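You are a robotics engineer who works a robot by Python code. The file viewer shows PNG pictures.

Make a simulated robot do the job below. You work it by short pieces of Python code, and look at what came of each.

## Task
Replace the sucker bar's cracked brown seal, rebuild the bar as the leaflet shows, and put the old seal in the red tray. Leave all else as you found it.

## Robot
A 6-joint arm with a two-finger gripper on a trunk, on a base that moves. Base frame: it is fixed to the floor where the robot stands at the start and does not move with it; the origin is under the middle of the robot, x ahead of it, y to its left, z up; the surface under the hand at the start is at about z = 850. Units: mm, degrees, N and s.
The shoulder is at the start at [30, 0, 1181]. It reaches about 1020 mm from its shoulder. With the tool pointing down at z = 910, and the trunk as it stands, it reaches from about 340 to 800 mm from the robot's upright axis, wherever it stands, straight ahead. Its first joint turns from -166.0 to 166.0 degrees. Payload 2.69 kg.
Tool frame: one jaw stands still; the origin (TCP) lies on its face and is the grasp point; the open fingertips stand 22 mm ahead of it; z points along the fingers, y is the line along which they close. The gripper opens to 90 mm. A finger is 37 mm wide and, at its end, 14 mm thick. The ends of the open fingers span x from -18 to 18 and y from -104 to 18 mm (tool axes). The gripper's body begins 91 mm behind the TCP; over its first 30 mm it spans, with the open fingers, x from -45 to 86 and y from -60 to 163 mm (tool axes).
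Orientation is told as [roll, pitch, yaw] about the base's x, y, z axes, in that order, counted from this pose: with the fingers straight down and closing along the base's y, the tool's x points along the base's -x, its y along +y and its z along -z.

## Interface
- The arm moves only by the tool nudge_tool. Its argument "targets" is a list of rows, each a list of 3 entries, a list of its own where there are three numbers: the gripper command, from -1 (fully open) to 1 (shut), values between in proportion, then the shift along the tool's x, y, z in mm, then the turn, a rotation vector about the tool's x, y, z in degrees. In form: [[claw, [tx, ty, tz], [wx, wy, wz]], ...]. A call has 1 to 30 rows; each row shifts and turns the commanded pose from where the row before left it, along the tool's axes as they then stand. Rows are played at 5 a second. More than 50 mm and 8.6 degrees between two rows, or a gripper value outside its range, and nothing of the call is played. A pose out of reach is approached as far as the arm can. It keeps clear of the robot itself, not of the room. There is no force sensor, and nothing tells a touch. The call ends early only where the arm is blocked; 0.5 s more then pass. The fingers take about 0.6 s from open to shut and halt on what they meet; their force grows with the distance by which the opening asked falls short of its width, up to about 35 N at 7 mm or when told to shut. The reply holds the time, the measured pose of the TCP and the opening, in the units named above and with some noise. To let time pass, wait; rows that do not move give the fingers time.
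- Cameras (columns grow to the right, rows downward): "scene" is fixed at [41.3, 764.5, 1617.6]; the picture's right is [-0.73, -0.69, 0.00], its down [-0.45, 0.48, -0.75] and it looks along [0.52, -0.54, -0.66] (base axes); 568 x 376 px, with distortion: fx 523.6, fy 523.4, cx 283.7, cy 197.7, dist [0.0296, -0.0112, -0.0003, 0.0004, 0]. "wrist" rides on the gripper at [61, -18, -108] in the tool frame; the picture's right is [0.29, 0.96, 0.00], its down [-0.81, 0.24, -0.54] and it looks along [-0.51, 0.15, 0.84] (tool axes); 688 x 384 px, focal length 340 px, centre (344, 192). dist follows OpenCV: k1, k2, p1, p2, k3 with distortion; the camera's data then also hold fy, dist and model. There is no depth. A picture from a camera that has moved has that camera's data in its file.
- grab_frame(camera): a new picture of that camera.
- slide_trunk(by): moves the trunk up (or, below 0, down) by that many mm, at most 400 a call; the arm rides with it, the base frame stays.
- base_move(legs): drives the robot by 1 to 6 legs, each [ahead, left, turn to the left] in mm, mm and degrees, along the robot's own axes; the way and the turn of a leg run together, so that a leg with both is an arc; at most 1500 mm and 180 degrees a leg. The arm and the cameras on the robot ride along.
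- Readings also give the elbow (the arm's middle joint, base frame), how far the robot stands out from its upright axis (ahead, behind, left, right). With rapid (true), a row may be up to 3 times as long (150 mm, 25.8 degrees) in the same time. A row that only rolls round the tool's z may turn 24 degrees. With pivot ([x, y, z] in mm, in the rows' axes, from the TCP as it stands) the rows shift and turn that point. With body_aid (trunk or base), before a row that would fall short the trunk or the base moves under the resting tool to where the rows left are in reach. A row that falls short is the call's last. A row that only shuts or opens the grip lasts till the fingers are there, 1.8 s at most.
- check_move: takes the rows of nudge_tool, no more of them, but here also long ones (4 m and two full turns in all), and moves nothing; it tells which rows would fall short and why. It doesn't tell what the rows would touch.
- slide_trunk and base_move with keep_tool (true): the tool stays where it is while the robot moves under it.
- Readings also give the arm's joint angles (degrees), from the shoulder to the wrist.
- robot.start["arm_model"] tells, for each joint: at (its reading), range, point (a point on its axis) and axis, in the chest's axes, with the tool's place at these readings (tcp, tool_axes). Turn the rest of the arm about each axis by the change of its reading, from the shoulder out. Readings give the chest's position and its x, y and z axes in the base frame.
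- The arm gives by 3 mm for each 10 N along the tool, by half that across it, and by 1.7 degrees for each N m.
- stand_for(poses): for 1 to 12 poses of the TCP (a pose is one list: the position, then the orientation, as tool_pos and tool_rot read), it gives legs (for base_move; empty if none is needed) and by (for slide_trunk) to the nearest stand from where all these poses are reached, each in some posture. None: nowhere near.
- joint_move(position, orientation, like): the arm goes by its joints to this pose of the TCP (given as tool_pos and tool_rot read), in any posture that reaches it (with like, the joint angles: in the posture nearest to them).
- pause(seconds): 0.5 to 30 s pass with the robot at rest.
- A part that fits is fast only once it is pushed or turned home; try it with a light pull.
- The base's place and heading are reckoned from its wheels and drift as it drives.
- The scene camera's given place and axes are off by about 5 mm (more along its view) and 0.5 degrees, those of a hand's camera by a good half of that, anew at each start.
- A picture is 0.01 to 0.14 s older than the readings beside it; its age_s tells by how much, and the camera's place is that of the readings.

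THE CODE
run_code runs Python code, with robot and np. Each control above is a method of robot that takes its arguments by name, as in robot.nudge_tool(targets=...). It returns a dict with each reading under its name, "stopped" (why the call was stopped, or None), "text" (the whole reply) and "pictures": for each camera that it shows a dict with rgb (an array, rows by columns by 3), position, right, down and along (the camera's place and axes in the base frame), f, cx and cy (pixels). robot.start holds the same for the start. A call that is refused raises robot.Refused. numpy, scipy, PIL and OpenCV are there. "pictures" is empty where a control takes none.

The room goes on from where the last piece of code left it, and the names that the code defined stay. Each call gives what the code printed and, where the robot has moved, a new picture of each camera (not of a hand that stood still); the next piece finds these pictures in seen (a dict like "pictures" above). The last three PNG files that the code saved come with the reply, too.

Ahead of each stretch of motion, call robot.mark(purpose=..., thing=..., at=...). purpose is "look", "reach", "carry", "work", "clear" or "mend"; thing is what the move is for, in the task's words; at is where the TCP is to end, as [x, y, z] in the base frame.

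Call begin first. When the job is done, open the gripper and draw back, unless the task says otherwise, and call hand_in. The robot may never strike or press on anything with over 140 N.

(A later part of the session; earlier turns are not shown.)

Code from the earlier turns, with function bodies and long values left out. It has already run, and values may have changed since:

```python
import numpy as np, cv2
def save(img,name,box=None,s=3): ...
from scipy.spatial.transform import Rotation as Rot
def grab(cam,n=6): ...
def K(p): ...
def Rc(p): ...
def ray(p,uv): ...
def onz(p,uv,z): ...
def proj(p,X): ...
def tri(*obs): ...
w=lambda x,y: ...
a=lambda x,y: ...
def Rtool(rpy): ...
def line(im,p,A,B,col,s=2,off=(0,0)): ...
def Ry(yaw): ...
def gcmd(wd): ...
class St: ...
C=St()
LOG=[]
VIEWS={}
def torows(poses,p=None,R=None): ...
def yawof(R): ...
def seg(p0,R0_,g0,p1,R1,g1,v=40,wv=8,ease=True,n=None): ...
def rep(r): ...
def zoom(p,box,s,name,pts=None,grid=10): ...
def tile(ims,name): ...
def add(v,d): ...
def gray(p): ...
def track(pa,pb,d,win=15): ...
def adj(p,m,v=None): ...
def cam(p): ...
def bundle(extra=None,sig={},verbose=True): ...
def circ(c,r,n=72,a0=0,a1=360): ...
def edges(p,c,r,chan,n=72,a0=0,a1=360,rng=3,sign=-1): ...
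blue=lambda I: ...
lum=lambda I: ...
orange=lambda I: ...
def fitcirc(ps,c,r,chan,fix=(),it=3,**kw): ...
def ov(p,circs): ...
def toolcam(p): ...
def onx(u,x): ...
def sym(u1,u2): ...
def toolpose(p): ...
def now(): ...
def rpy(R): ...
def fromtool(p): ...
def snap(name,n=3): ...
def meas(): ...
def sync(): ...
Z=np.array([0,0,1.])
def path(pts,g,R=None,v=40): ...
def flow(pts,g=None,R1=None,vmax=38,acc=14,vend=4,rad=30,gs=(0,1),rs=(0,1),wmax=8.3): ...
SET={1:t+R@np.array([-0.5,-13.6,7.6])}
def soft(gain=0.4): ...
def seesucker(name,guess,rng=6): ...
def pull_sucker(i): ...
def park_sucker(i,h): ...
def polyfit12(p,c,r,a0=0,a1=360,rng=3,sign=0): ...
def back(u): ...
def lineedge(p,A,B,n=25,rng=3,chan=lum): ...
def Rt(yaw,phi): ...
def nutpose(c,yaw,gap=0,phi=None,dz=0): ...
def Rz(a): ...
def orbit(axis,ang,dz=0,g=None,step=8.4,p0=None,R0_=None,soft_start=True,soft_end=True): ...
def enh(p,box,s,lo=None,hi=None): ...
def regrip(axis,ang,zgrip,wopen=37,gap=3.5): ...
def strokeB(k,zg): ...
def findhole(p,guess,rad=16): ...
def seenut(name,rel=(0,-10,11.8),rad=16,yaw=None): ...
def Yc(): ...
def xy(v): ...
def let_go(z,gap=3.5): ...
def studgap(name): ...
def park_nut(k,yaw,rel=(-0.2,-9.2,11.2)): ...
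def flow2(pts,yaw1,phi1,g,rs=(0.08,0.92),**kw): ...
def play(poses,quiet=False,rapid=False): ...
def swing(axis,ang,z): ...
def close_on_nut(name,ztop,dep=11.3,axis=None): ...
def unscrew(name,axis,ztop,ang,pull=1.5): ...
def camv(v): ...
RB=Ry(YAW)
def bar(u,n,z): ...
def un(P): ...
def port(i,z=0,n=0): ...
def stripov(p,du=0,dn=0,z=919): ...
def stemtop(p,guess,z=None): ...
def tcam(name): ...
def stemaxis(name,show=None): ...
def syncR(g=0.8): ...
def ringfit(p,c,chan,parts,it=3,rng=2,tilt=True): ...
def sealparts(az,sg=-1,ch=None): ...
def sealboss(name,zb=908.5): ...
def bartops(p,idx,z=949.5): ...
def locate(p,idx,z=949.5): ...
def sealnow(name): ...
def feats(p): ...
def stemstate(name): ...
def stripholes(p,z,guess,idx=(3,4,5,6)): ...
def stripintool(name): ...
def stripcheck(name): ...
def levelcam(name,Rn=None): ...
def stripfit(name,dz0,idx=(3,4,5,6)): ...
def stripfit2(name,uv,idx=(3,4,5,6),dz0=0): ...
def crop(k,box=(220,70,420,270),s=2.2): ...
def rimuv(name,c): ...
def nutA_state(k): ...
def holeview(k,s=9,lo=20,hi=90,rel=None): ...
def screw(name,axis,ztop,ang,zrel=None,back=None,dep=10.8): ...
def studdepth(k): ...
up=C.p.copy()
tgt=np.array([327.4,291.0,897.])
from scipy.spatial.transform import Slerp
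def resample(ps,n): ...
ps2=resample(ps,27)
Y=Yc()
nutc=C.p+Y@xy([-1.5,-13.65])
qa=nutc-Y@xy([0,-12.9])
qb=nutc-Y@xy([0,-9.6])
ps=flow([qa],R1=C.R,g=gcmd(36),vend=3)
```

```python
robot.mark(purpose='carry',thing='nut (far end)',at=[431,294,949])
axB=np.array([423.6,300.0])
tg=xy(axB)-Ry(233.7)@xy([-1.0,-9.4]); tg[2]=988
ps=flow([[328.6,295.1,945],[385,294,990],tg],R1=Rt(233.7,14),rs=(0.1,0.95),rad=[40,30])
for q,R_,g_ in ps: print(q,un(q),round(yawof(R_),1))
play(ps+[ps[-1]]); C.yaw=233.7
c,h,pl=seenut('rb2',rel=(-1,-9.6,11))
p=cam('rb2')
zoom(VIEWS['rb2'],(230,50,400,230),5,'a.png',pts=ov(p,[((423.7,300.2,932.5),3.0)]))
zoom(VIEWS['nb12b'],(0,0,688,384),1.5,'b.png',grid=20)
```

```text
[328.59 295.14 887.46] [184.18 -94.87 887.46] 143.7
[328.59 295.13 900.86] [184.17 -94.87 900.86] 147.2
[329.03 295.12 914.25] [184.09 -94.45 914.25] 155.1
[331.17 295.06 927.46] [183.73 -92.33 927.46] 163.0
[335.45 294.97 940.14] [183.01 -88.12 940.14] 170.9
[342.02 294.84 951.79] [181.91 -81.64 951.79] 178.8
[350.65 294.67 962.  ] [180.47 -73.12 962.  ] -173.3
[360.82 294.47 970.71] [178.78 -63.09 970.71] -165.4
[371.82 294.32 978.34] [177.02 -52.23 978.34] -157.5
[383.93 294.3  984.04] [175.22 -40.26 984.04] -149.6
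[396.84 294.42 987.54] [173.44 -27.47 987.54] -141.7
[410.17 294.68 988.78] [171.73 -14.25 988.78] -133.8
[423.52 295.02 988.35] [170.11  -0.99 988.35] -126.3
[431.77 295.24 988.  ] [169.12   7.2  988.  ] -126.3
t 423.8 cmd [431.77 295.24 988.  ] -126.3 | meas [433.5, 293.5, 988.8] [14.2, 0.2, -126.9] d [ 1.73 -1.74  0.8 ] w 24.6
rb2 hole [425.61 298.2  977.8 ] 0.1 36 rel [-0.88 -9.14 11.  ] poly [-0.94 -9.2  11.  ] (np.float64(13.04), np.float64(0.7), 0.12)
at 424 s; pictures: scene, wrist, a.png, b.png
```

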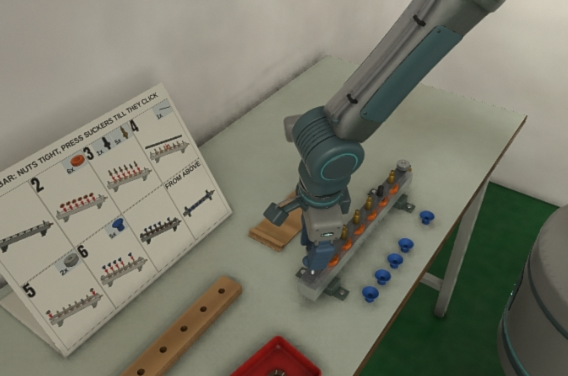

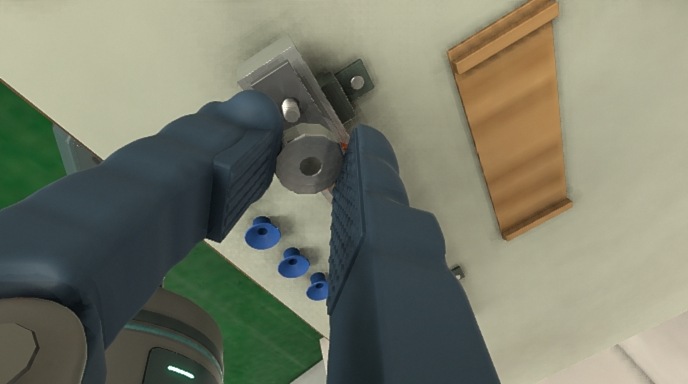

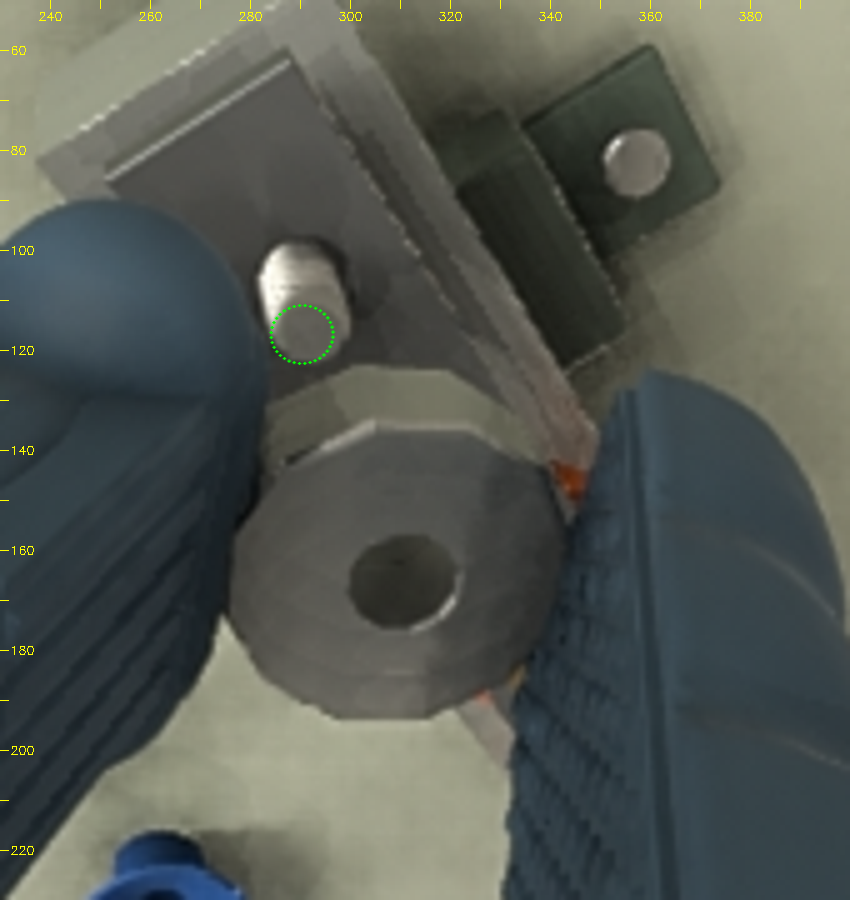

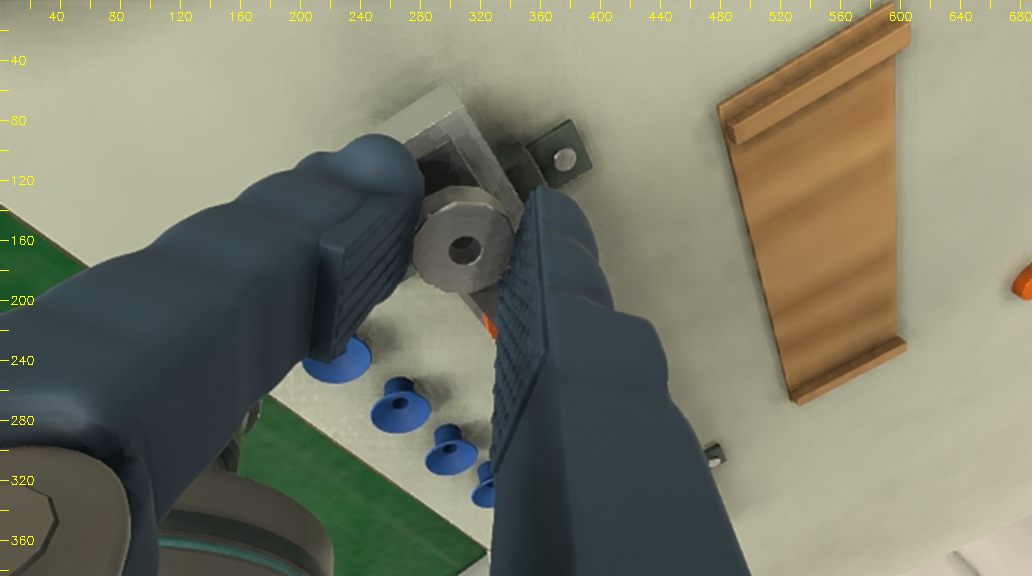

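```python
def nutB_state(k):
    qq=cam(k); t=VIEWS[k]['tool_pos']; g=t+Ry(233.7)@np.array([0,-9.5,11]); g=onz(qq,findhole(qq,g,16),g[2]); xx,e,n=fitcirc([qq],g,4.25,lum,fix='zr',rng=2.5,sign=1,n=36)
    out=[]
    for i in (5,4):
        s1=rimuv(k,SET[i]); s1z=onz(qq,s1[0],869.3); out+=[s1z[:2]-xx[:2],round(t[2]-s1[1][2],1),round(s1[2],2)]
    print(k,'hole uv',proj(qq,xx[:3])[0],*out,t,VIEWS[k]['tool_rot'])
for k in ['nb3','nb6b','nb7b','nb9b','nb10b','nb11b','nb12b','nb14b','rb2']: nutB_state(k)
tg=C.p+np.array([-1.7,1.8,0]); tg[2]=964
play(flow([tg],R1=C.R,vend=3)+[(tg,C.R,C.g)])
c,h,pl=seenut('rb3',rel=(-1,-9.4,11)); nutB_state('rb3')
q=cam('rb3')
zoom(VIEWS['rb3'],(240,40,400,200),6,'a.png',pts=ov(q,[((423.7,300.2,932.5),3.0),((423.7,300.2,918),5.0)]))
```

```text
nb3 hole uv [309.03 163.3 ] [ -70.27 -116.84] 73.1 0.27 [ -63.34 -166.42] 75.0 0.22 [432.8 293.4 945.2] [  14.    -0.3 -126.7]
nb6b hole uv [310.95 164.36] [ -71.29 -114.56] 72.7 0.23 [ -65.2  -163.81] 73.8 0.22 [432.  294.2 945. ] [  14.    -0.1 -126.6]
nb7b hole uv [310.66 165.6 ] [ -71.71 -115.75] 73.5 0.28 [ -65.33 -165.39] 72.9 0.31 [431.6 294.4 945. ] [  14.2   -0.5 -126.7]
nb9b hole uv [310.98 163.08] [ -70.44 -115.91] 76.7 0.23 [ -63.62 -164.89] 76.6 0.27 [431.5 293.5 947.5] [  13.9   -0.2 -126.4]
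nb10b hole uv [310.45 165.89] [ -71.62 -114.96] 76.1 0.22 [ -65.05 -164.07] 75.7 0.22 [433.8 295.1 946.7] [  14.     0.2 -126.3]
nb11b hole uv [310.04 166.8 ] [ -71.5 -116.1] 76.7 0.25 [ -65.2  -165.73] 76.8 0.2 [433.2 294.8 948.5] [  14.1    0.1 -126.7]
nb12b hole uv [309.94 167.11] [ -70.89 -115.03] 77.5 0.26 [ -64.42 -164.22] 76.7 0.28 [432.1 294.1 948.7] [  14.1    0.7 -126.4]
nb14b hole uv [311.27 163.16] [ -72.72 -115.95] 83.1 0.18 [ -65.94 -164.92] 80.1 0.28 [431.9 292.9 954. ] [  14.2   -0.1 -126.5]
rb2 hole uv [310.58 166.41] [ -72.65 -112.85] 118.4 0.21 [ -66.33 -161.75] 119.1 0.28 [433.5 293.5 988.8] [  14.2    0.2 -126.9]
t 425.1 cmd [430.07 297.04 964.  ] -126.3 | meas [430.5, 294.6, 964.9] [14.2, 0.1, -126.3] d [ 0.43 -2.44  0.9 ] w 24.6
rb3 hole [422.53 299.24 953.9 ] 0.09 36 rel [-0.98 -9.17 11.  ] poly [-1.07 -9.19 11.  ] (np.float64(13.04), np.float64(1.1), 0.1)
rb3 hole uv [310.5  166.35] [ -70.47 -115.09] 94.0 0.22 [ -64.06 -164.01] 92.1 0.25 [430.5 294.6 964.9] [  14.2    0.1 -126.3]
at 425 s; pictures: scene, wrist, a.png
```

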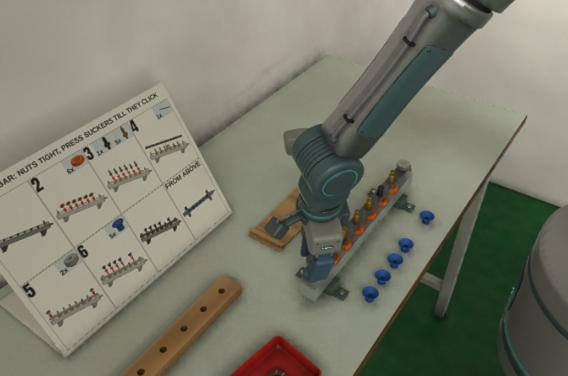

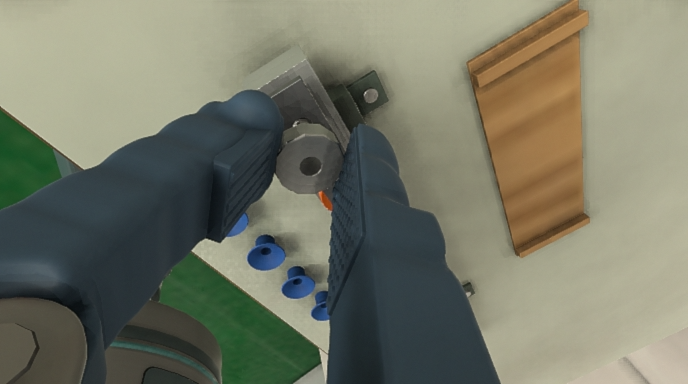

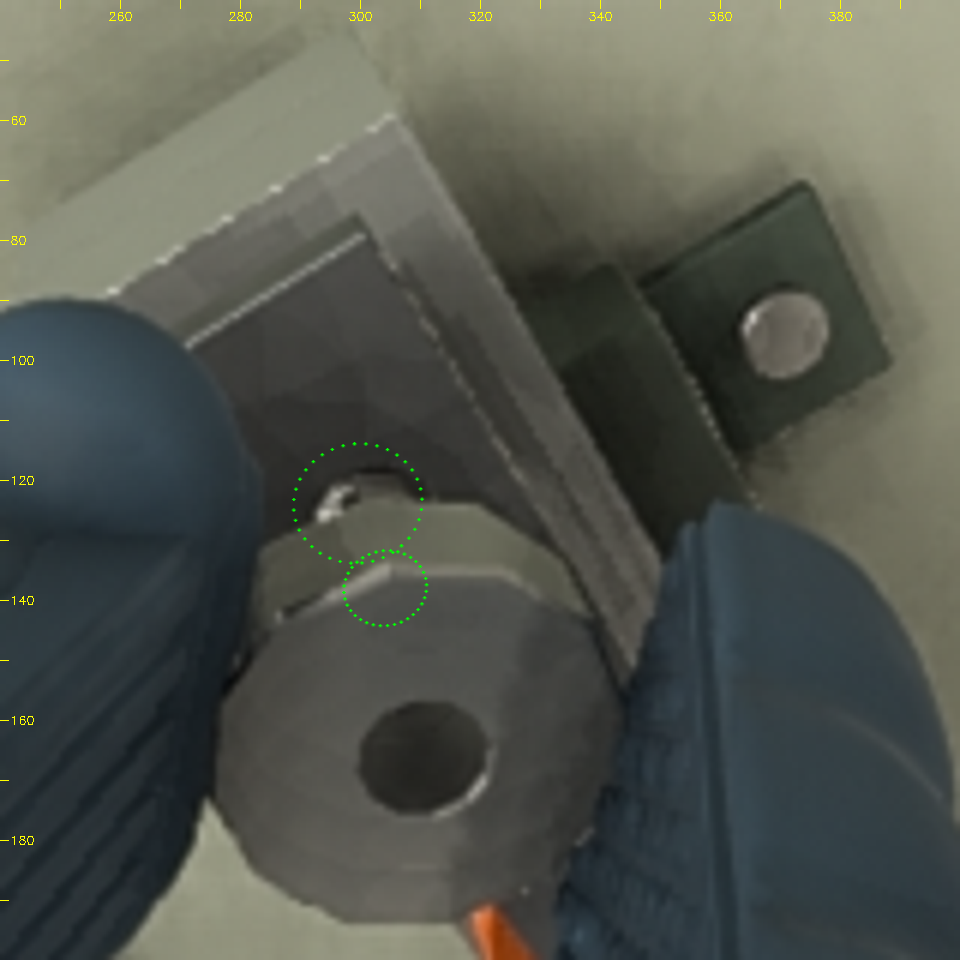

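```python
c2=onz(cam('rb2'),(287.6,62.4),918); c3=onz(cam('rb3'),(300.4,78.8),918); print(c2,c3)
sb=onz(cam('rb2'),(290.4,116.8),932.5); print(sb, 'stud rel nut now',(sb+c3-c2)[:2]-c[:2])
```

```text
[433.12 319.91 918.  ] [432.29 319.39 918.  ]
[423.71 300.29 932.5 ] stud rel nut now [0.35 0.52]
at 425 s; pictures: none, as the robot has not moved
```

```python
q0=C.p+np.array([0.5,0.5,-1.0]); q1=q0.copy(); q1[2]=959; q2=q0.copy(); q2[2]=954
play([(q0,C.R,C.g),(q1,C.R,C.g),(q2,C.R,C.g)])
c,h,pl=seenut('rb4',rel=(-1,-9.4,11))
for k in ['rb3','rb4','nb14b']: nutB_state(k)
tile([crop(k,(240,40,420,300),2.8) for k in ['rb3','rb4','nb14b']],'a.png')
```

```text
t 426.0 cmd [430.57 297.54 954.  ] -126.3 | meas [431.0, 295.2, 955.5] [14.2, 0.0, -126.3] d [ 0.43 -2.34  1.5 ] w 24.6
rb4 hole [423.02 299.82 944.5 ] 0.08 36 rel [-1.   -9.17 11.  ] poly [-1.12 -9.13 11.  ] (np.float64(13.08), np.float64(1.2), 0.13)
rb3 hole uv [310.5  166.35] [ -70.47 -115.09] 94.0 0.22 [ -64.06 -164.01] 92.1 0.25 [430.5 294.6 964.9] [  14.2    0.1 -126.3]
rb4 hole uv [310.5  166.36] [ -71.56 -116.1 ] 84.7 0.24 [ -64.87 -165.06] 82.4 0.25 [431.  295.2 955.5] [  14.2    0.  -126.3]
nb14b hole uv [311.27 163.16] [ -72.72 -115.95] 83.1 0.18 [ -65.94 -164.92] 80.1 0.28 [431.9 292.9 954. ] [  14.2   -0.1 -126.5]
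at 426 s; pictures: scene, wrist, a.png
```

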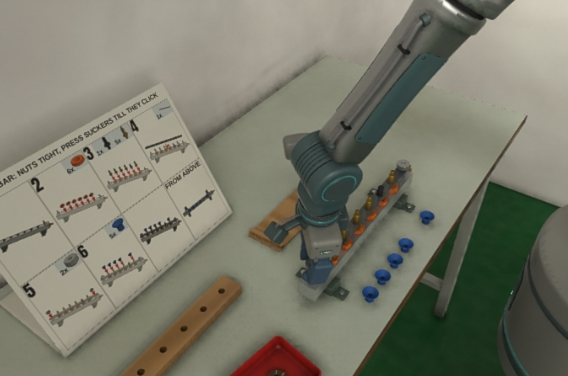

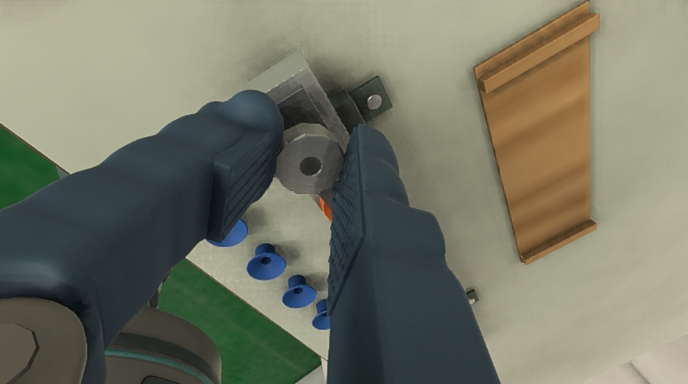

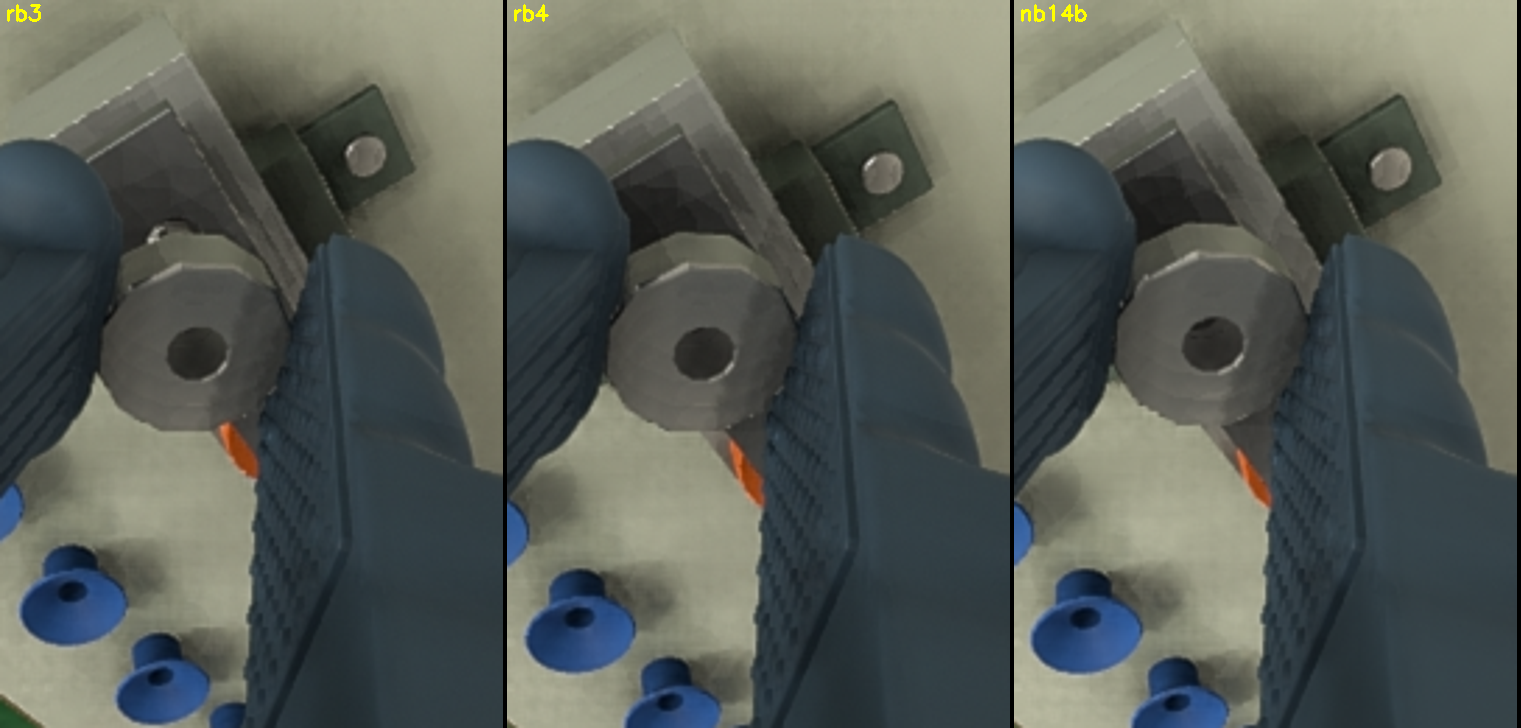

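```python
robot.mark(purpose='work',thing='nut (far end)',at=[416,306,946])
def drift(ps,d):
    n=len(ps); return [(p+xy(d)*(i+1)/n,R,g) for i,(p,R,g) in enumerate(ps)]
ax=np.array([422.6,301.8])
q2=xy(ax)-Yc()@xy([-0.95,-9.3]); q2[2]=945.5
q1=0.5*(C.p+q2); q1[2]=949.2
o=drift(orbit(ax,-180,dz=-0.6,step=10,p0=q2),[0.9,-1.3])
play([(q1,C.R,C.g),(q2,C.R,C.g)]+o,rapid=True); C.yaw=53.7
print(C.last['joint angles'],C.last['chest position'])
c,h,pl=seenut('rb5',rel=(-1,-9.6,11))
ax=np.array([423.5,300.5])
ax=screw('rb6',ax,937.5,180,zrel=948.0)
tile([holeview(k) for k in ['rb5','rb6b','nb14a','nb12a','nb11a']],'a.png')
```

```text
t 430.6 cmd [415.44 305.24 944.9 ] 53.7 | meas [416.8, 303.9, 949.3] [13.6, -0.1, 53.7] d [ 1.36 -1.34  4.4 ] w 24.4
[-32.0, 37.2, 0.0, 111.2, 20.8, 38.4, -38.7] [2.3, 1.2, 1180.4]
rb5 hole [424.78 299.14 938.3 ] 0.07 36 rel [-0.89 -9.24 11.  ] poly [-0.95 -9.3  11.  ] (np.float64(13.07), np.float64(1.3), 0.1)
rb6a hole [424.45 300.04 937.34] 0.08 36 rel [  0.84 -13.95  11.16] poly [  0.71 -13.92  11.16] (np.float64(13.03), np.float64(1.0), 0.09)
t 436.6 cmd [431.49 295.92 948.3 ] -126.3 | meas [432.5, 295.3, 949.0] [14.1, 0.0, -126.5] d [ 1.01 -0.62  0.7 ] w 24.8
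axis [423.57 301.86]
t 440.9 cmd [415.65 307.8  947.35] 53.7 | meas [417.3, 304.1, 948.1] [13.7, 0.0, 53.4] d [ 1.65 -3.7   0.75] w 24.8
chest [3.9, 2.0, 1182.2] sink -0.9
rb6b hole [425.08 299.06 937.1 ] 0.07 36 rel [-0.55 -9.25 11.  ] poly [-0.59 -9.38 11.  ] (np.float64(13.05), np.float64(1.5), 0.08)
at 441 s; pictures: scene, wrist, a.png
```

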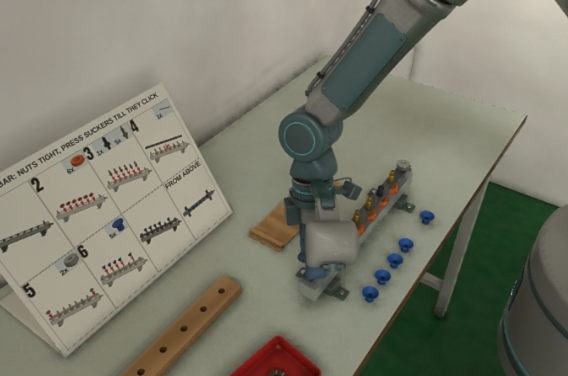

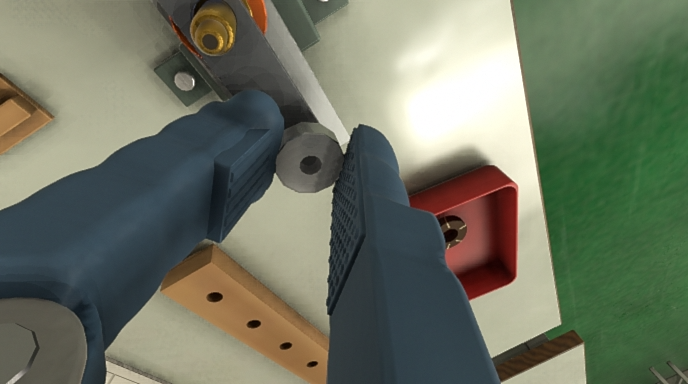

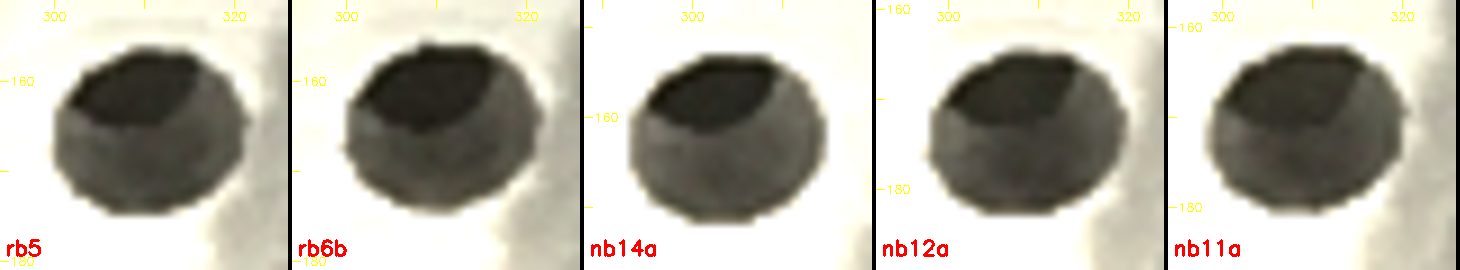

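```python
DB=np.array([0.3,-1.8])
def screwB(name,axis,ztop,ang=180,back=180,dep=10.8):
    let_go(C.p[2]+0.5)
    o=drift(orbit(np.array(axis)+DB,back,dz=ztop+11.8-C.p[2],g=gcmd(37),step=10.3),-DB*back/180); play(o+o[-1:]*2,quiet=True,rapid=True)
    ax=close_on_nut(name+'a',ztop,dep=dep,axis=axis); z0=meas()[0][2]
    play(drift(orbit(ax,-ang,dz=-1.3*ang/360-0.2,step=10),DB*ang/180),rapid=True); print('chest',C.last['chest position'],'sink',round(meas()[0][2]-z0,1))
    seenut(name+'b',rel=(0,-9.5,11)); return ax
ax=np.array([423.3,301.8])
# ease the side load while letting go
C_off=xy([0.2,-1.5]); q=C.p+C_off
def let_go(z,gap=3.5,d=None):
    q0=C.p.copy(); q0[2]=z
    if LETD[0] is not None: q0=q0+LETD[0]; LETD[0]=None
    play([(q0,C.R,C.g),(q0,C.R,gcmd(37)),(q0+gap*Yc()[:,1]+Z*0.5,C.R,gcmd(37))],quiet=True)
LETD=[C_off]
ax=screwB('rb7',ax,936.8)
ax=screwB('rb8',ax,936.1)
ax=screwB('rb9',ax,935.5)
tile([holeview(k) for k in ['rb6b','rb7b','rb8b','rb9b','nb7a']],'a.png')
```

```text
rb7a hole [424.53 299.11 937.16] 0.05 36 rel [ -0.02 -13.73  13.24] poly [ -0.11 -13.65  13.24] (np.float64(13.19), np.float64(2.3), 0.09)
t 447.3 cmd [430.91 295.79 947.6 ] -126.3 | meas [432.2, 294.1, 946.5] [14.0, 0.0, -126.5] d [ 1.29 -1.69 -1.1 ] w 25.4
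axis [422.99 301.73]
t 451.6 cmd [415.37 305.87 946.75] 53.7 | meas [417.4, 305.1, 946.1] [14.0, -0.2, 53.8] d [ 2.03 -0.77 -0.65] w 24.5
chest [3.5, 3.3, 1181.8] sink -0.4
rb7b hole [425.21 300.33 935.1 ] 0.04 36 rel [-0.78 -9.11 11.  ] poly [-0.75 -9.05 11.  ] (np.float64(13.3), np.float64(29.3), 0.14)
rb8a hole [423.51 299.94 936.08] 0.08 36 rel [ -0.01 -13.25  11.72] poly [ -0.12 -13.17  11.72] (np.float64(13.07), np.float64(1.4), 0.1)
t 458.0 cmd [430.93 295.76 946.9 ] -126.3 | meas [430.1, 294.0, 947.2] [14.2, 0.1, -126.4] d [-0.83 -1.76  0.3 ] w 24.6
axis [423.01 301.71]
t 462.2 cmd [415.39 305.85 946.05] 53.7 | meas [417.2, 304.6, 946.6] [13.8, 0.0, 53.4] d [ 1.81 -1.25  0.55] w 24.6
chest [3.0, 2.1, 1180.6] sink -0.6
rb8b hole [424.59 299.05 935.6 ] 0.04 36 rel [ 0.1  -9.24 11.  ] poly [ 0.05 -9.23 11.  ] (np.float64(13.13), np.float64(1.0), 0.09)
rb9a hole [424.38 298.71 935.88] 0.05 36 rel [ -0.88 -13.03  13.32] poly [ -1.   -12.94  13.32] (np.float64(13.17), np.float64(1.3), 0.11)
t 468.4 cmd [430.74 295.24 946.3 ] -126.3 | meas [431.5, 294.2, 946.6] [14.1, -0.1, -126.7] d [ 0.76 -1.04  0.3 ] w 24.9
axis [422.82 301.18]
t 472.6 cmd [415.2  305.33 945.45] 53.7 | meas [417.8, 305.4, 946.4] [13.7, -0.1, 53.5] d [2.6  0.07 0.95] w 24.9
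chest [2.4, 2.4, 1180.5] sink -0.2
rb9b hole [425.44 300.17 935.4 ] 0.05 36 rel [-0.31 -9.26 11.  ] poly [-0.41 -9.26 11.  ] (np.float64(13.13), np.float64(1.7), 0.08)
at 473 s; pictures: scene, wrist, a.png
```

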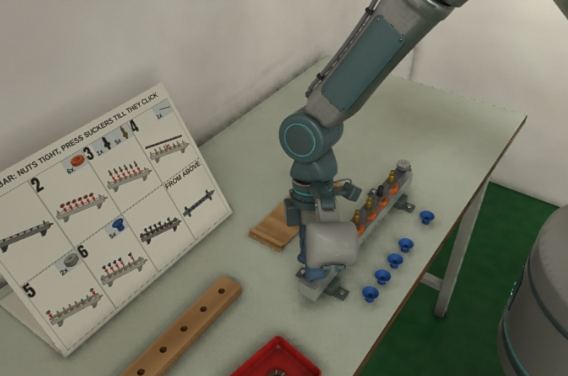

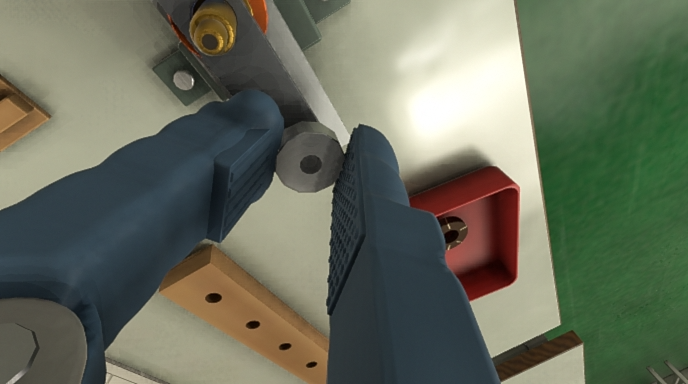

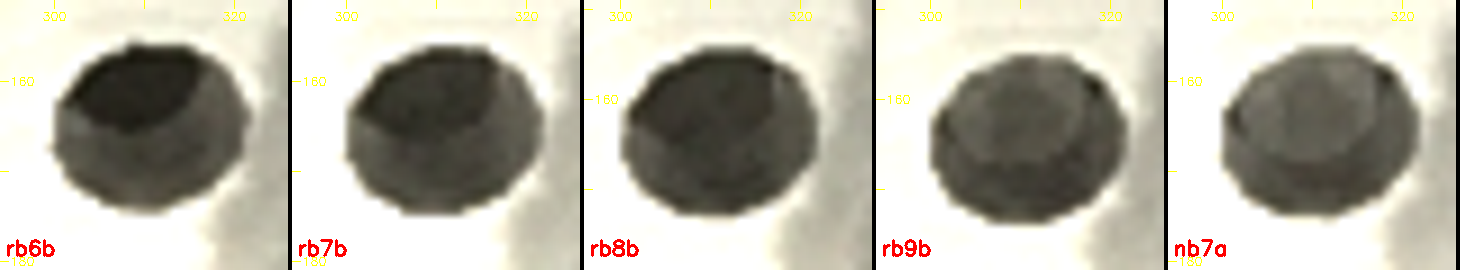

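```python
ax=screwB('rb10',ax,934.9)
ax=screwB('rb11',ax,934.3)
for k in ['rb9b','rb10b','rb11b','nb2','nb4','nb5']:
    try: studdepth(k)
    except Exception as ex: print(k,ex)
tile([holeview(k,hi=130) for k in ['rb10b','rb11b','nb2']],'a.png')
```

```text
rb10a hole [423.85 298.69 935.04] 0.06 36 rel [ -0.76 -13.02  12.36] poly [ -0.91 -12.88  12.36] (np.float64(13.14), np.float64(2.4), 0.08)
t 479.2 cmd [430.61 294.78 945.7 ] -126.3 | meas [431.2, 294.0, 946.3] [14.2, 0.0, -126.5] d [ 0.59 -0.78  0.6 ] w 24.8
axis [422.69 300.72]
t 483.4 cmd [415.07 304.86 944.85] 53.7 | meas [416.3, 304.9, 944.7] [13.6, 0.2, 53.3] d [ 1.23  0.04 -0.15] w 24.8
chest [3.7, 2.6, 1180.5] sink -1.6
rb10b hole [423.8  299.48 933.7 ] 0.05 36 rel [-0.07 -9.25 11.  ] poly [ 0.21 -9.38 11.  ] (np.float64(13.42), np.float64(2.0), 0.09)
rb11a hole [424.46 299.78 934.46] 0.09 36 rel [  0.27 -12.78  12.44] poly [  0.13 -12.88  12.44] (np.float64(13.22), np.float64(2.6), 0.13)
t 489.7 cmd [430.95 294.72 945.1 ] -126.3 | meas [431.6, 292.7, 945.3] [14.1, 0.0, -126.5] d [ 0.65 -2.02  0.2 ] w 24.6
axis [423.03 300.66]
t 493.9 cmd [415.41 304.8  944.25] 53.7 | meas [418.5, 305.6, 944.9] [13.7, -0.3, 53.4] d [3.09 0.8  0.65] w 24.6
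chest [3.9, 2.8, 1180.8] sink -0.4
rb11b hole [425.87 299.98 933.9 ] 0.03 36 rel [ 0.17 -9.26 11.  ] poly [ 0.07 -9.28 11.  ] (np.float64(13.17), np.float64(1.6), 0.11)
rb9b depth 2.91 r 4.26 2.94 e 0.04 0.09 48 14 flats 1.7 yaw 53.5
rb10b depth 1.96 r 4.27 2.86 e 0.04 0.07 48 39 flats 0.8 yaw 53.3
rb11b depth 1.39 r 4.28 2.93 e 0.05 0.05 48 48 flats 1.2 yaw 53.4
nb2 depth 0.89 r 4.26 2.99 e 0.03 0.04 48 48 flats 24.6 yaw 53.5
nb4 depth 1.43 r 4.33 2.97 e 0.04 0.04 48 48 flats 22.7 yaw 53.4
nb5 depth 1.9 r 4.27 2.91 e 0.05 0.06 48 36 flats 22.0 yaw -126.8
at 494 s; pictures: scene, wrist, a.png
```

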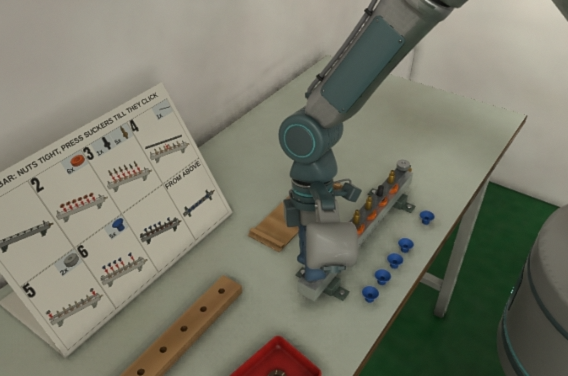

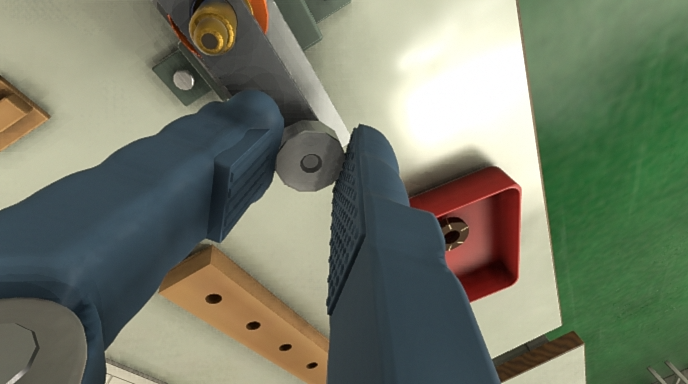

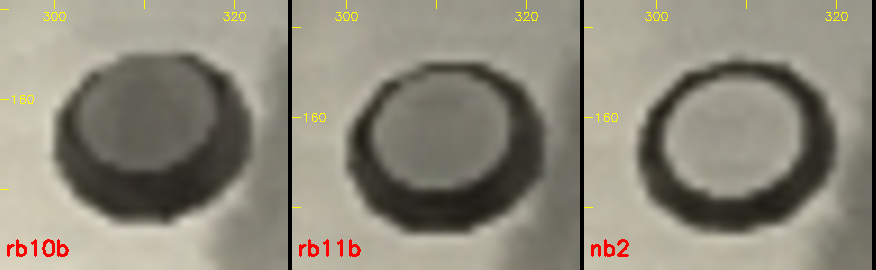

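```python
ax=screwB('rb12',ax,933.6)
studdepth('rb12b')
tile([crop(k,(240,100,380,220),4) for k in ['rb11b','rb12b','nb2']],'a.png')
```

```text
rb12a hole [424.44 299.67 933.68] 0.06 36 rel [ -0.63 -13.14  12.12] poly [ -0.81 -12.95  12.12] (np.float64(13.12), np.float64(2.1), 0.11)
t 500.4 cmd [430.81 294.36 944.4 ] -126.3 | meas [431.9, 293.8, 944.6] [14.4, -0.1, -126.6] d [ 1.09 -0.56  0.2 ] w 24.7
axis [422.89 300.3 ]
t 504.6 cmd [415.27 304.44 943.55] 53.7 | meas [416.9, 304.7, 943.3] [13.6, -0.3, 53.3] d [ 1.63  0.26 -0.25] w 24.7
chest [2.3, 2.4, 1180.8] sink -1.3
rb12b hole [424.42 299.25 932.3 ] 0.05 36 rel [-0.06 -9.29 11.  ] poly [-0.08 -9.3  11.  ] (np.float64(13.16), np.float64(1.7), 0.15)
rb12b depth 0.94 r 4.25 3.0 e 0.04 0.04 48 48 flats 1.7 yaw 53.3
at 505 s; pictures: scene, wrist, a.png
```

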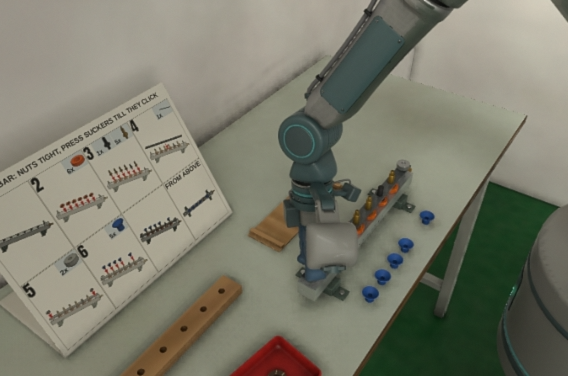

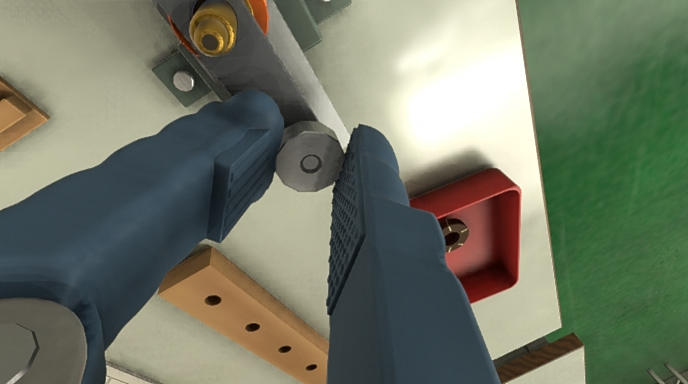

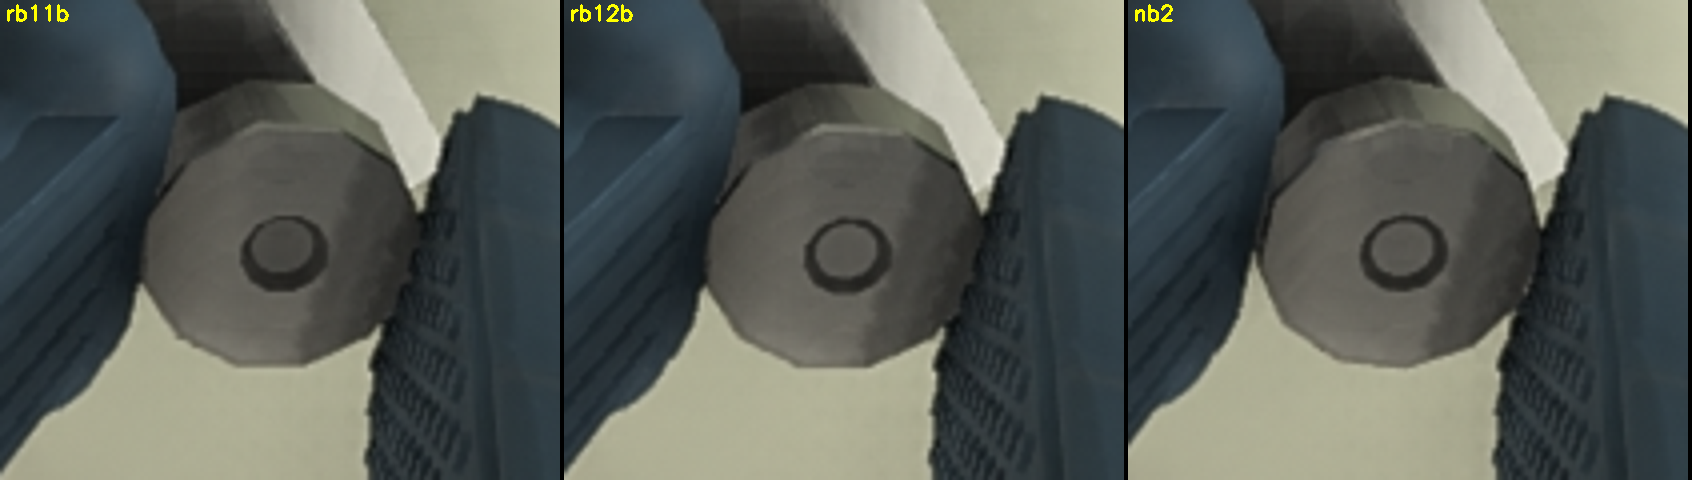

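```python
let_go(C.p[2]+0.7)
axm=np.array([423.2,299.4])
o=drift(orbit(ax+DB,90,dz=945.0-C.p[2],g=gcmd(37),step=10.3),-DB*0.5); play(o+o[-1:]*2,quiet=True,rapid=True); C.yaw=143.7
ax=close_on_nut('rb13a',933.0,dep=10.8,axis=axm)
c,h,pl=seenut('rb13b',rel=(0,-9.5,11))
play(orbit(ax,-40,dz=-0.2,step=7)); C.yaw-=40
c,h,pl=seenut('rb13c',rel=(1,-9.5,11)); studdepth('rb13c')
tile([crop(k,(240,100,380,220),4) for k in ['rb13b','rb13c']],'a.png')
```

```text
rb13a hole [424.26 298.92 933.24] 0.22 36 rel [ -0.67 -13.68  12.96] poly [ -0.27 -13.73  12.96] (np.float64(13.37), np.float64(1.9), 0.09)
t 509.1 cmd [416.97 291.9  943.8 ] 143.7 | meas [418.8, 292.1, 944.5] [13.8, 0.1, 143.5] d [1.83 0.2  0.7 ] w 24.7
axis [422.92 299.82]
rb13b hole [424.21 299.63 933.5 ] 0.24 36 rel [-0.1  -9.27 11.  ] poly [ 0.36 -9.43 11.  ] (np.float64(13.18), np.float64(2.8), 0.21)
t 511.0 cmd [413.27 297.57 943.6 ] 103.7 | meas [414.2, 297.3, 944.4] [13.5, 0.0, 104.3] d [ 0.93 -0.27  0.8 ] w 26.2
rb13c hole [424.01 298.71 933.4 ] 0.19 34 rel [ 0.95 -9.86 11.  ] poly [  1.09 -10.09  11.  ] (np.float64(13.39), np.float64(3.3), 0.11)
rb13c depth 1.19 r 4.57 3.04 e 0.1 0.04 48 48 flats 3.3 yaw 104.3
at 511 s; pictures: scene, wrist, a.png
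```

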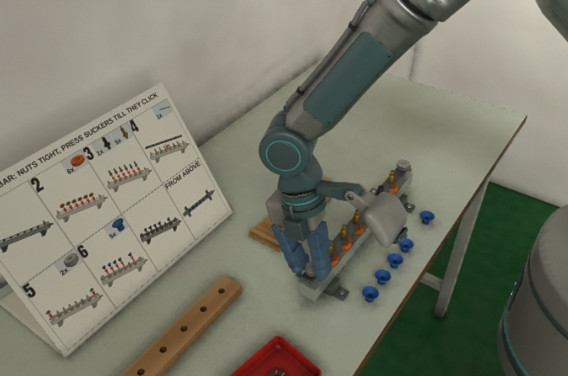

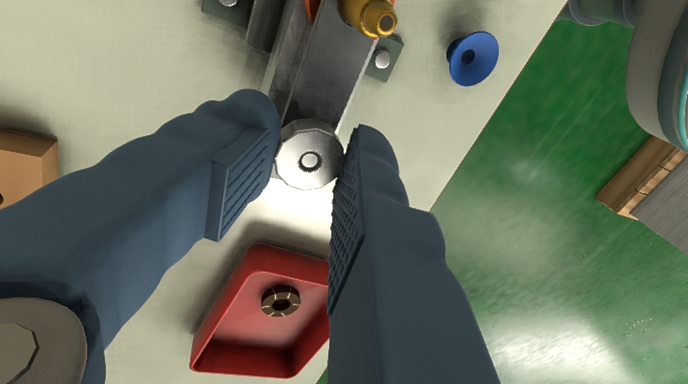

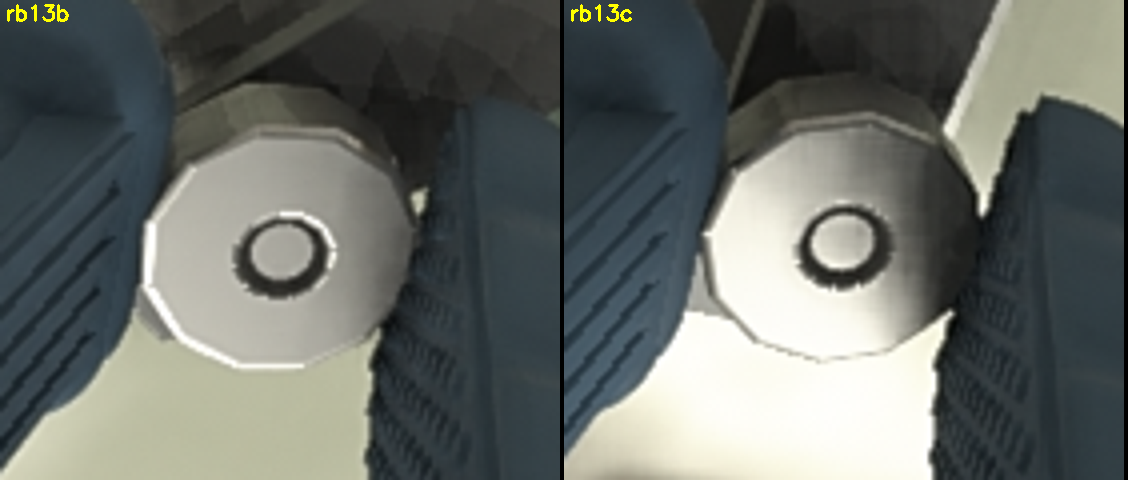

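```python
play(orbit(ax,-12,dz=0,step=5)); C.yaw-=12
c,h,pl=seenut('rb13d',rel=(1,-9.5,11)); studdepth('rb13d')
tile([crop(k,(240,100,380,220),4) for k in ['rb13c','rb13d']],'a.png')
for k in ['g1b','g1c','l1','pk1','rel1','s3a','s3b','s3c','s4a','s4b','s4c','s5a','s5b','s5c','s6a','s6b','s6x','s6c']:
    p=VIEWS[k]; cc=p.get('cmd')
    print(k,p['tool_pos'],p['tool_rot'],p.get('w'),'cmd',None if cc is None else cc[0])
for i in range(0,29): print(i,LOG[i][0],round(LOG[i][2],2),LOG[i][3]['tool_pos'],LOG[i][3]['gripper_width'])
```

```text
t 512.0 cmd [413.02 299.63 943.6 ] 91.7 | meas [415.1, 299.6, 945.9] [13.7, -0.1, 92.2] d [ 2.08 -0.03  2.3 ] w 26.4
rb13d hole [425.22 299.7  934.9 ] 0.23 36 rel [  0.2  -10.12  11.  ] poly [  0.78 -10.4   11.  ] (np.float64(13.26), np.float64(1.9), 0.1)
rb13d depth 1.01 r 4.41 3.01 e 0.13 0.03 42 48 flats 1.9 yaw 92.2
g1b [450.2   4.1 965.8] [ 0.  -0.4 98.5] 41.2 cmd [450.04   4.69 966.56]
g1c [451.3   5.7 965.5] [ 0.1  0.  98.5] 27.9 cmd [451.83   6.2  964.29]
l1 [452.6   7.4 991.7] [ 0.   0.  98.4] 27.9 cmd [452.78   5.92 991.5 ]
pk1 [365.3  -9.1 882.1] [ 0.   0.  98.5] 27.9 cmd [364.74  -7.64 883.  ]
rel1 [362.7  -9.6 875.6] [-0.1  0.  98.5] 39.7 cmd [362.73  -8.97 876.  ]
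s3a [436.4 101.6 964.4] [-0.2  0.2 98.3] 40.1 cmd [436.05 100.86 964.8 ]
s3b [437.8 100.1 990.9] [ 0.1  0.2 98.3] 27.6 cmd [438.58  99.52 991.4 ]
s3c [349.   87.3 876. ] [ 0.1  0.2 98.3] 39.5 cmd [348.25  86.89 876.84]
s4a [430.6 147.6 965.5] [ 0.   0.3 98.3] 40.3 cmd [429.25 146.86 964.8 ]
s4b [429.6 149.  989. ] [ 0.   0.4 98.3] 27.8 cmd [430.37 148.69 990.57]
s4c [342.3 132.8 876.4] [-0.3  0.2 98.5] 39.5 cmd [341.22 133.89 877.13]
s5a [422.9 196.3 964.1] [-0.1  0.1 98.3] 41.1 cmd [422.01 195.83 964.8 ]
s5b [424.6 195.3 991. ] [ 0.1  0.1 98.4] 27.4 cmd [424.26 194.92 991.67]
s5c [336.2 182.  875.8] [ 0.1  0.2 98.4] 39.5 cmd [334.23 182.52 876.54]
s6a [417.  243.7 964.1] [ 0.   0.1 98.3] 40.4 cmd [415.   243.32 964.8 ]
s6b [417.  244.9 991.5] [ 0.   0.2 98.3] 27.8 cmd [416.57 243.05 991.11]
s6x [329.1 230.9 875.3] [ 0.   0.1 98.3] 27.8 cmd [329.5  230.59 877.08]
s6c [329.1 230.1 875.3] [ 0.1  0.2 98.3] 39.5 cmd [327.03 230.22 877.08]
0 [ 470.  -55. 1058.] -0.44 [469.8, -54.4, 1059.0] 64.9
1 [ 443.   -1. 1025.] -0.07 [440.7, 0.3, 1027.4] 47.7
2 [450.04   4.69 966.56] 0.09 [450.1, 4.1, 965.7] 41.2
3 [451.83   6.2  964.29] 0.56 [451.3, 5.7, 965.5] 27.9
4 [452.78   5.92 991.5 ] 0.56 [452.6, 7.4, 991.7] 27.9
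5 [364.74  -7.64 883.  ] 0.56 [365.3, -9.1, 882.1] 27.9
6 [365.2  -8.6 876. ] 0.56 [365.4, -9.0, 877.7] 27.9
7 [362.73  -8.97 876.  ] 0.11 [362.7, -9.6, 875.6] 39.7
8 [436.05 100.86 964.8 ] 0.09 [436.4, 101.6, 964.4] 40.1
9 [438.58  99.52 965.4 ] 0.56 [438.7, 100.8, 964.7] 27.6
10 [438.58  99.52 991.4 ] 0.56 [437.8, 100.1, 990.9] 27.6
11 [350.73  87.26 876.84] 0.56 [352.0, 87.0, 877.2] 27.6
12 [348.25  86.89 876.84] 0.11 [349.0, 87.3, 876.0] 39.5
13 [429.25 146.86 964.8 ] 0.09 [430.6, 147.6, 965.5] 40.3
14 [430.37 148.69 964.57] 0.56 [430.6, 148.4, 965.2] 27.8
15 [430.37 148.69 990.57] 0.56 [429.6, 149.0, 989.0] 27.8
16 [343.69 134.26 877.13] 0.56 [345.0, 134.5, 876.3] 27.8
17 [341.22 133.89 877.13] 0.11 [342.3, 132.8, 876.4] 39.5
18 [422.01 195.83 964.8 ] 0.09 [422.9, 196.3, 964.1] 41.1
19 [424.26 194.92 965.67] 0.56 [424.7, 195.8, 965.2] 27.4
20 [424.26 194.92 991.67] 0.56 [424.6, 195.3, 991.0] 27.4
21 [336.7  182.89 876.54] 0.56 [338.1, 181.8, 875.8] 27.4
22 [334.23 182.52 876.54] 0.11 [336.2, 182.0, 875.8] 39.5
23 [415.   243.32 964.8 ] 0.09 [417.0, 243.7, 964.1] 40.4
24 [416.57 243.05 965.11] 0.56 [416.8, 243.4, 964.9] 27.8
25 [416.57 243.05 991.11] 0.56 [417.0, 244.9, 991.5] 27.8
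26 [329.5  230.59 877.08] 0.56 [329.1, 230.9, 875.3] 27.8
27 [327.03 230.22 877.08] 0.11 [329.1, 230.1, 875.3] 39.5
28 [413.18 307.88 956.5 ] 0.2 [414.2, 309.4, 956.2] 36.3
at 512 s; pictures: scene, wrist, a.png
```

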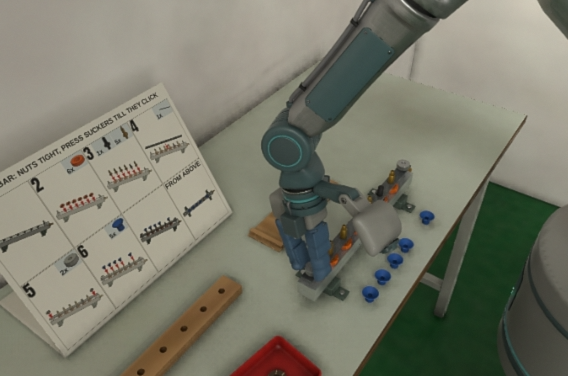

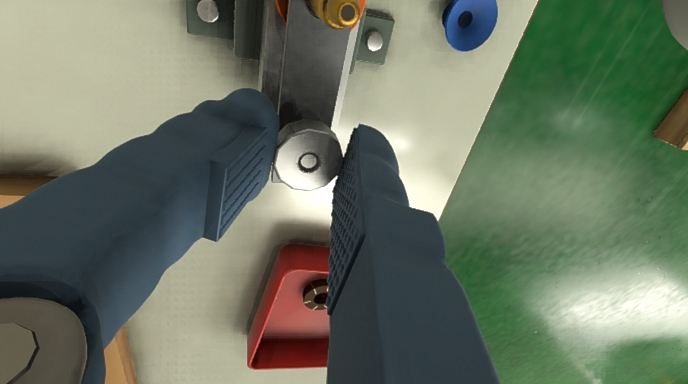

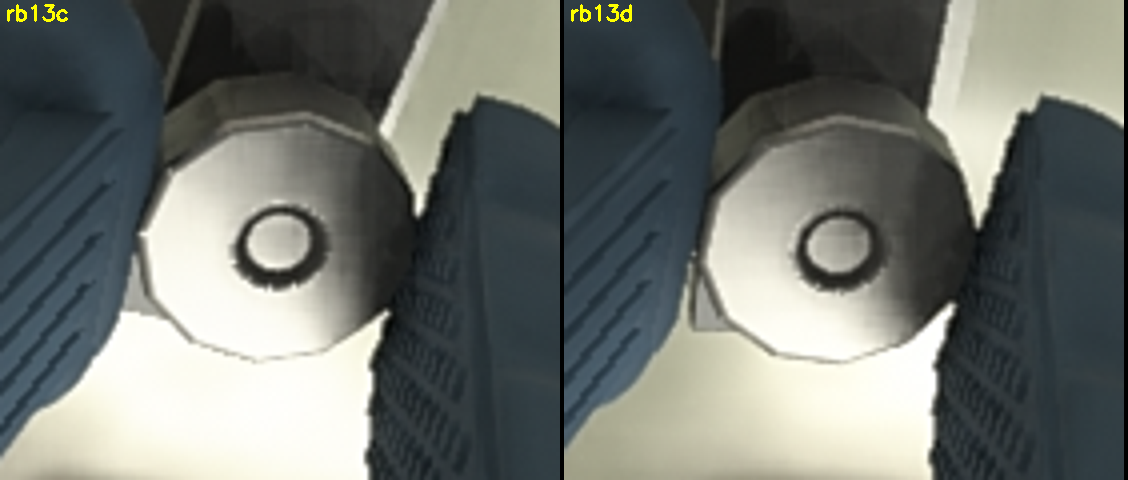

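```python
robot.mark(purpose='clear',thing='nut (far end)',at=[409.5,299.5,990])
let_go(C.p[2]+0.8)
def suckpose(rim,rel): return np.array(rim)-RB@np.array(rel)
up=C.p.copy(); up[2]=995
a=suckpose([*SET[6][:2],869.3],(0,-17.4,7.5)); print(a)
robot.mark(purpose='reach',thing='sucker (for port 6)',at=[float(v) for v in suckpose([*SET[6][:2],869.3],(0,-14.2,7.5))])
hi=a.copy(); hi[2]=985; lo=a.copy(); lo[2]=903
ps=flow([up,hi,lo],g=gcmd(41),R1=RB,rs=(0.15,0.7),gs=(0.2,0.6),rad=[18,45])
for q,R_,g_ in ps: print(q,un(q),rpy(R_))
play(ps); C.yaw=98.45
c,h=seesucker('k6a',[*SET[6][:2],869.3])
```

```text
[328.56 229.57 876.8 ]
[409.52 299.52 955.43] [176.62 -14.18 955.43] [14.   0.  91.7]
[409.5  299.5  977.81] [176.61 -14.21 977.81] [13.95 -0.   91.72]
[391.86 284.26 992.82] [164.12 -33.89 992.82] [10.07 -0.17 93.59]
[365.51 261.5  989.56] [145.48 -63.3  989.56] [ 5.96 -0.2  95.58]
[340.68 240.04 979.13] [127.9  -91.02 979.13] [ 1.86 -0.1  97.56]
[329.19 230.11 951.34] [ 119.77 -103.83  951.34] [ 0.    0.   98.45]
[328.56 229.57 926.96] [ 119.32 -104.54  926.96] [ 0.    0.   98.45]
[328.56 229.57 910.83] [ 119.32 -104.54  910.83] [ 0.    0.   98.45]
[328.56 229.57 903.  ] [ 119.32 -104.54  903.  ] [ 0.    0.   98.45]
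t 515.4 cmd [328.56 229.57 903.  ] 98.5 | meas [330.4, 229.5, 902.9] [-0.1, 0.0, 98.1] d [ 1.84 -0.07 -0.1 ] w 41.4
k6a rim [345.21 232.68 869.27] err 0.06 72 in tool [ -1.06 -15.05  33.65]
at 515 s; pictures: scene, wrist
```

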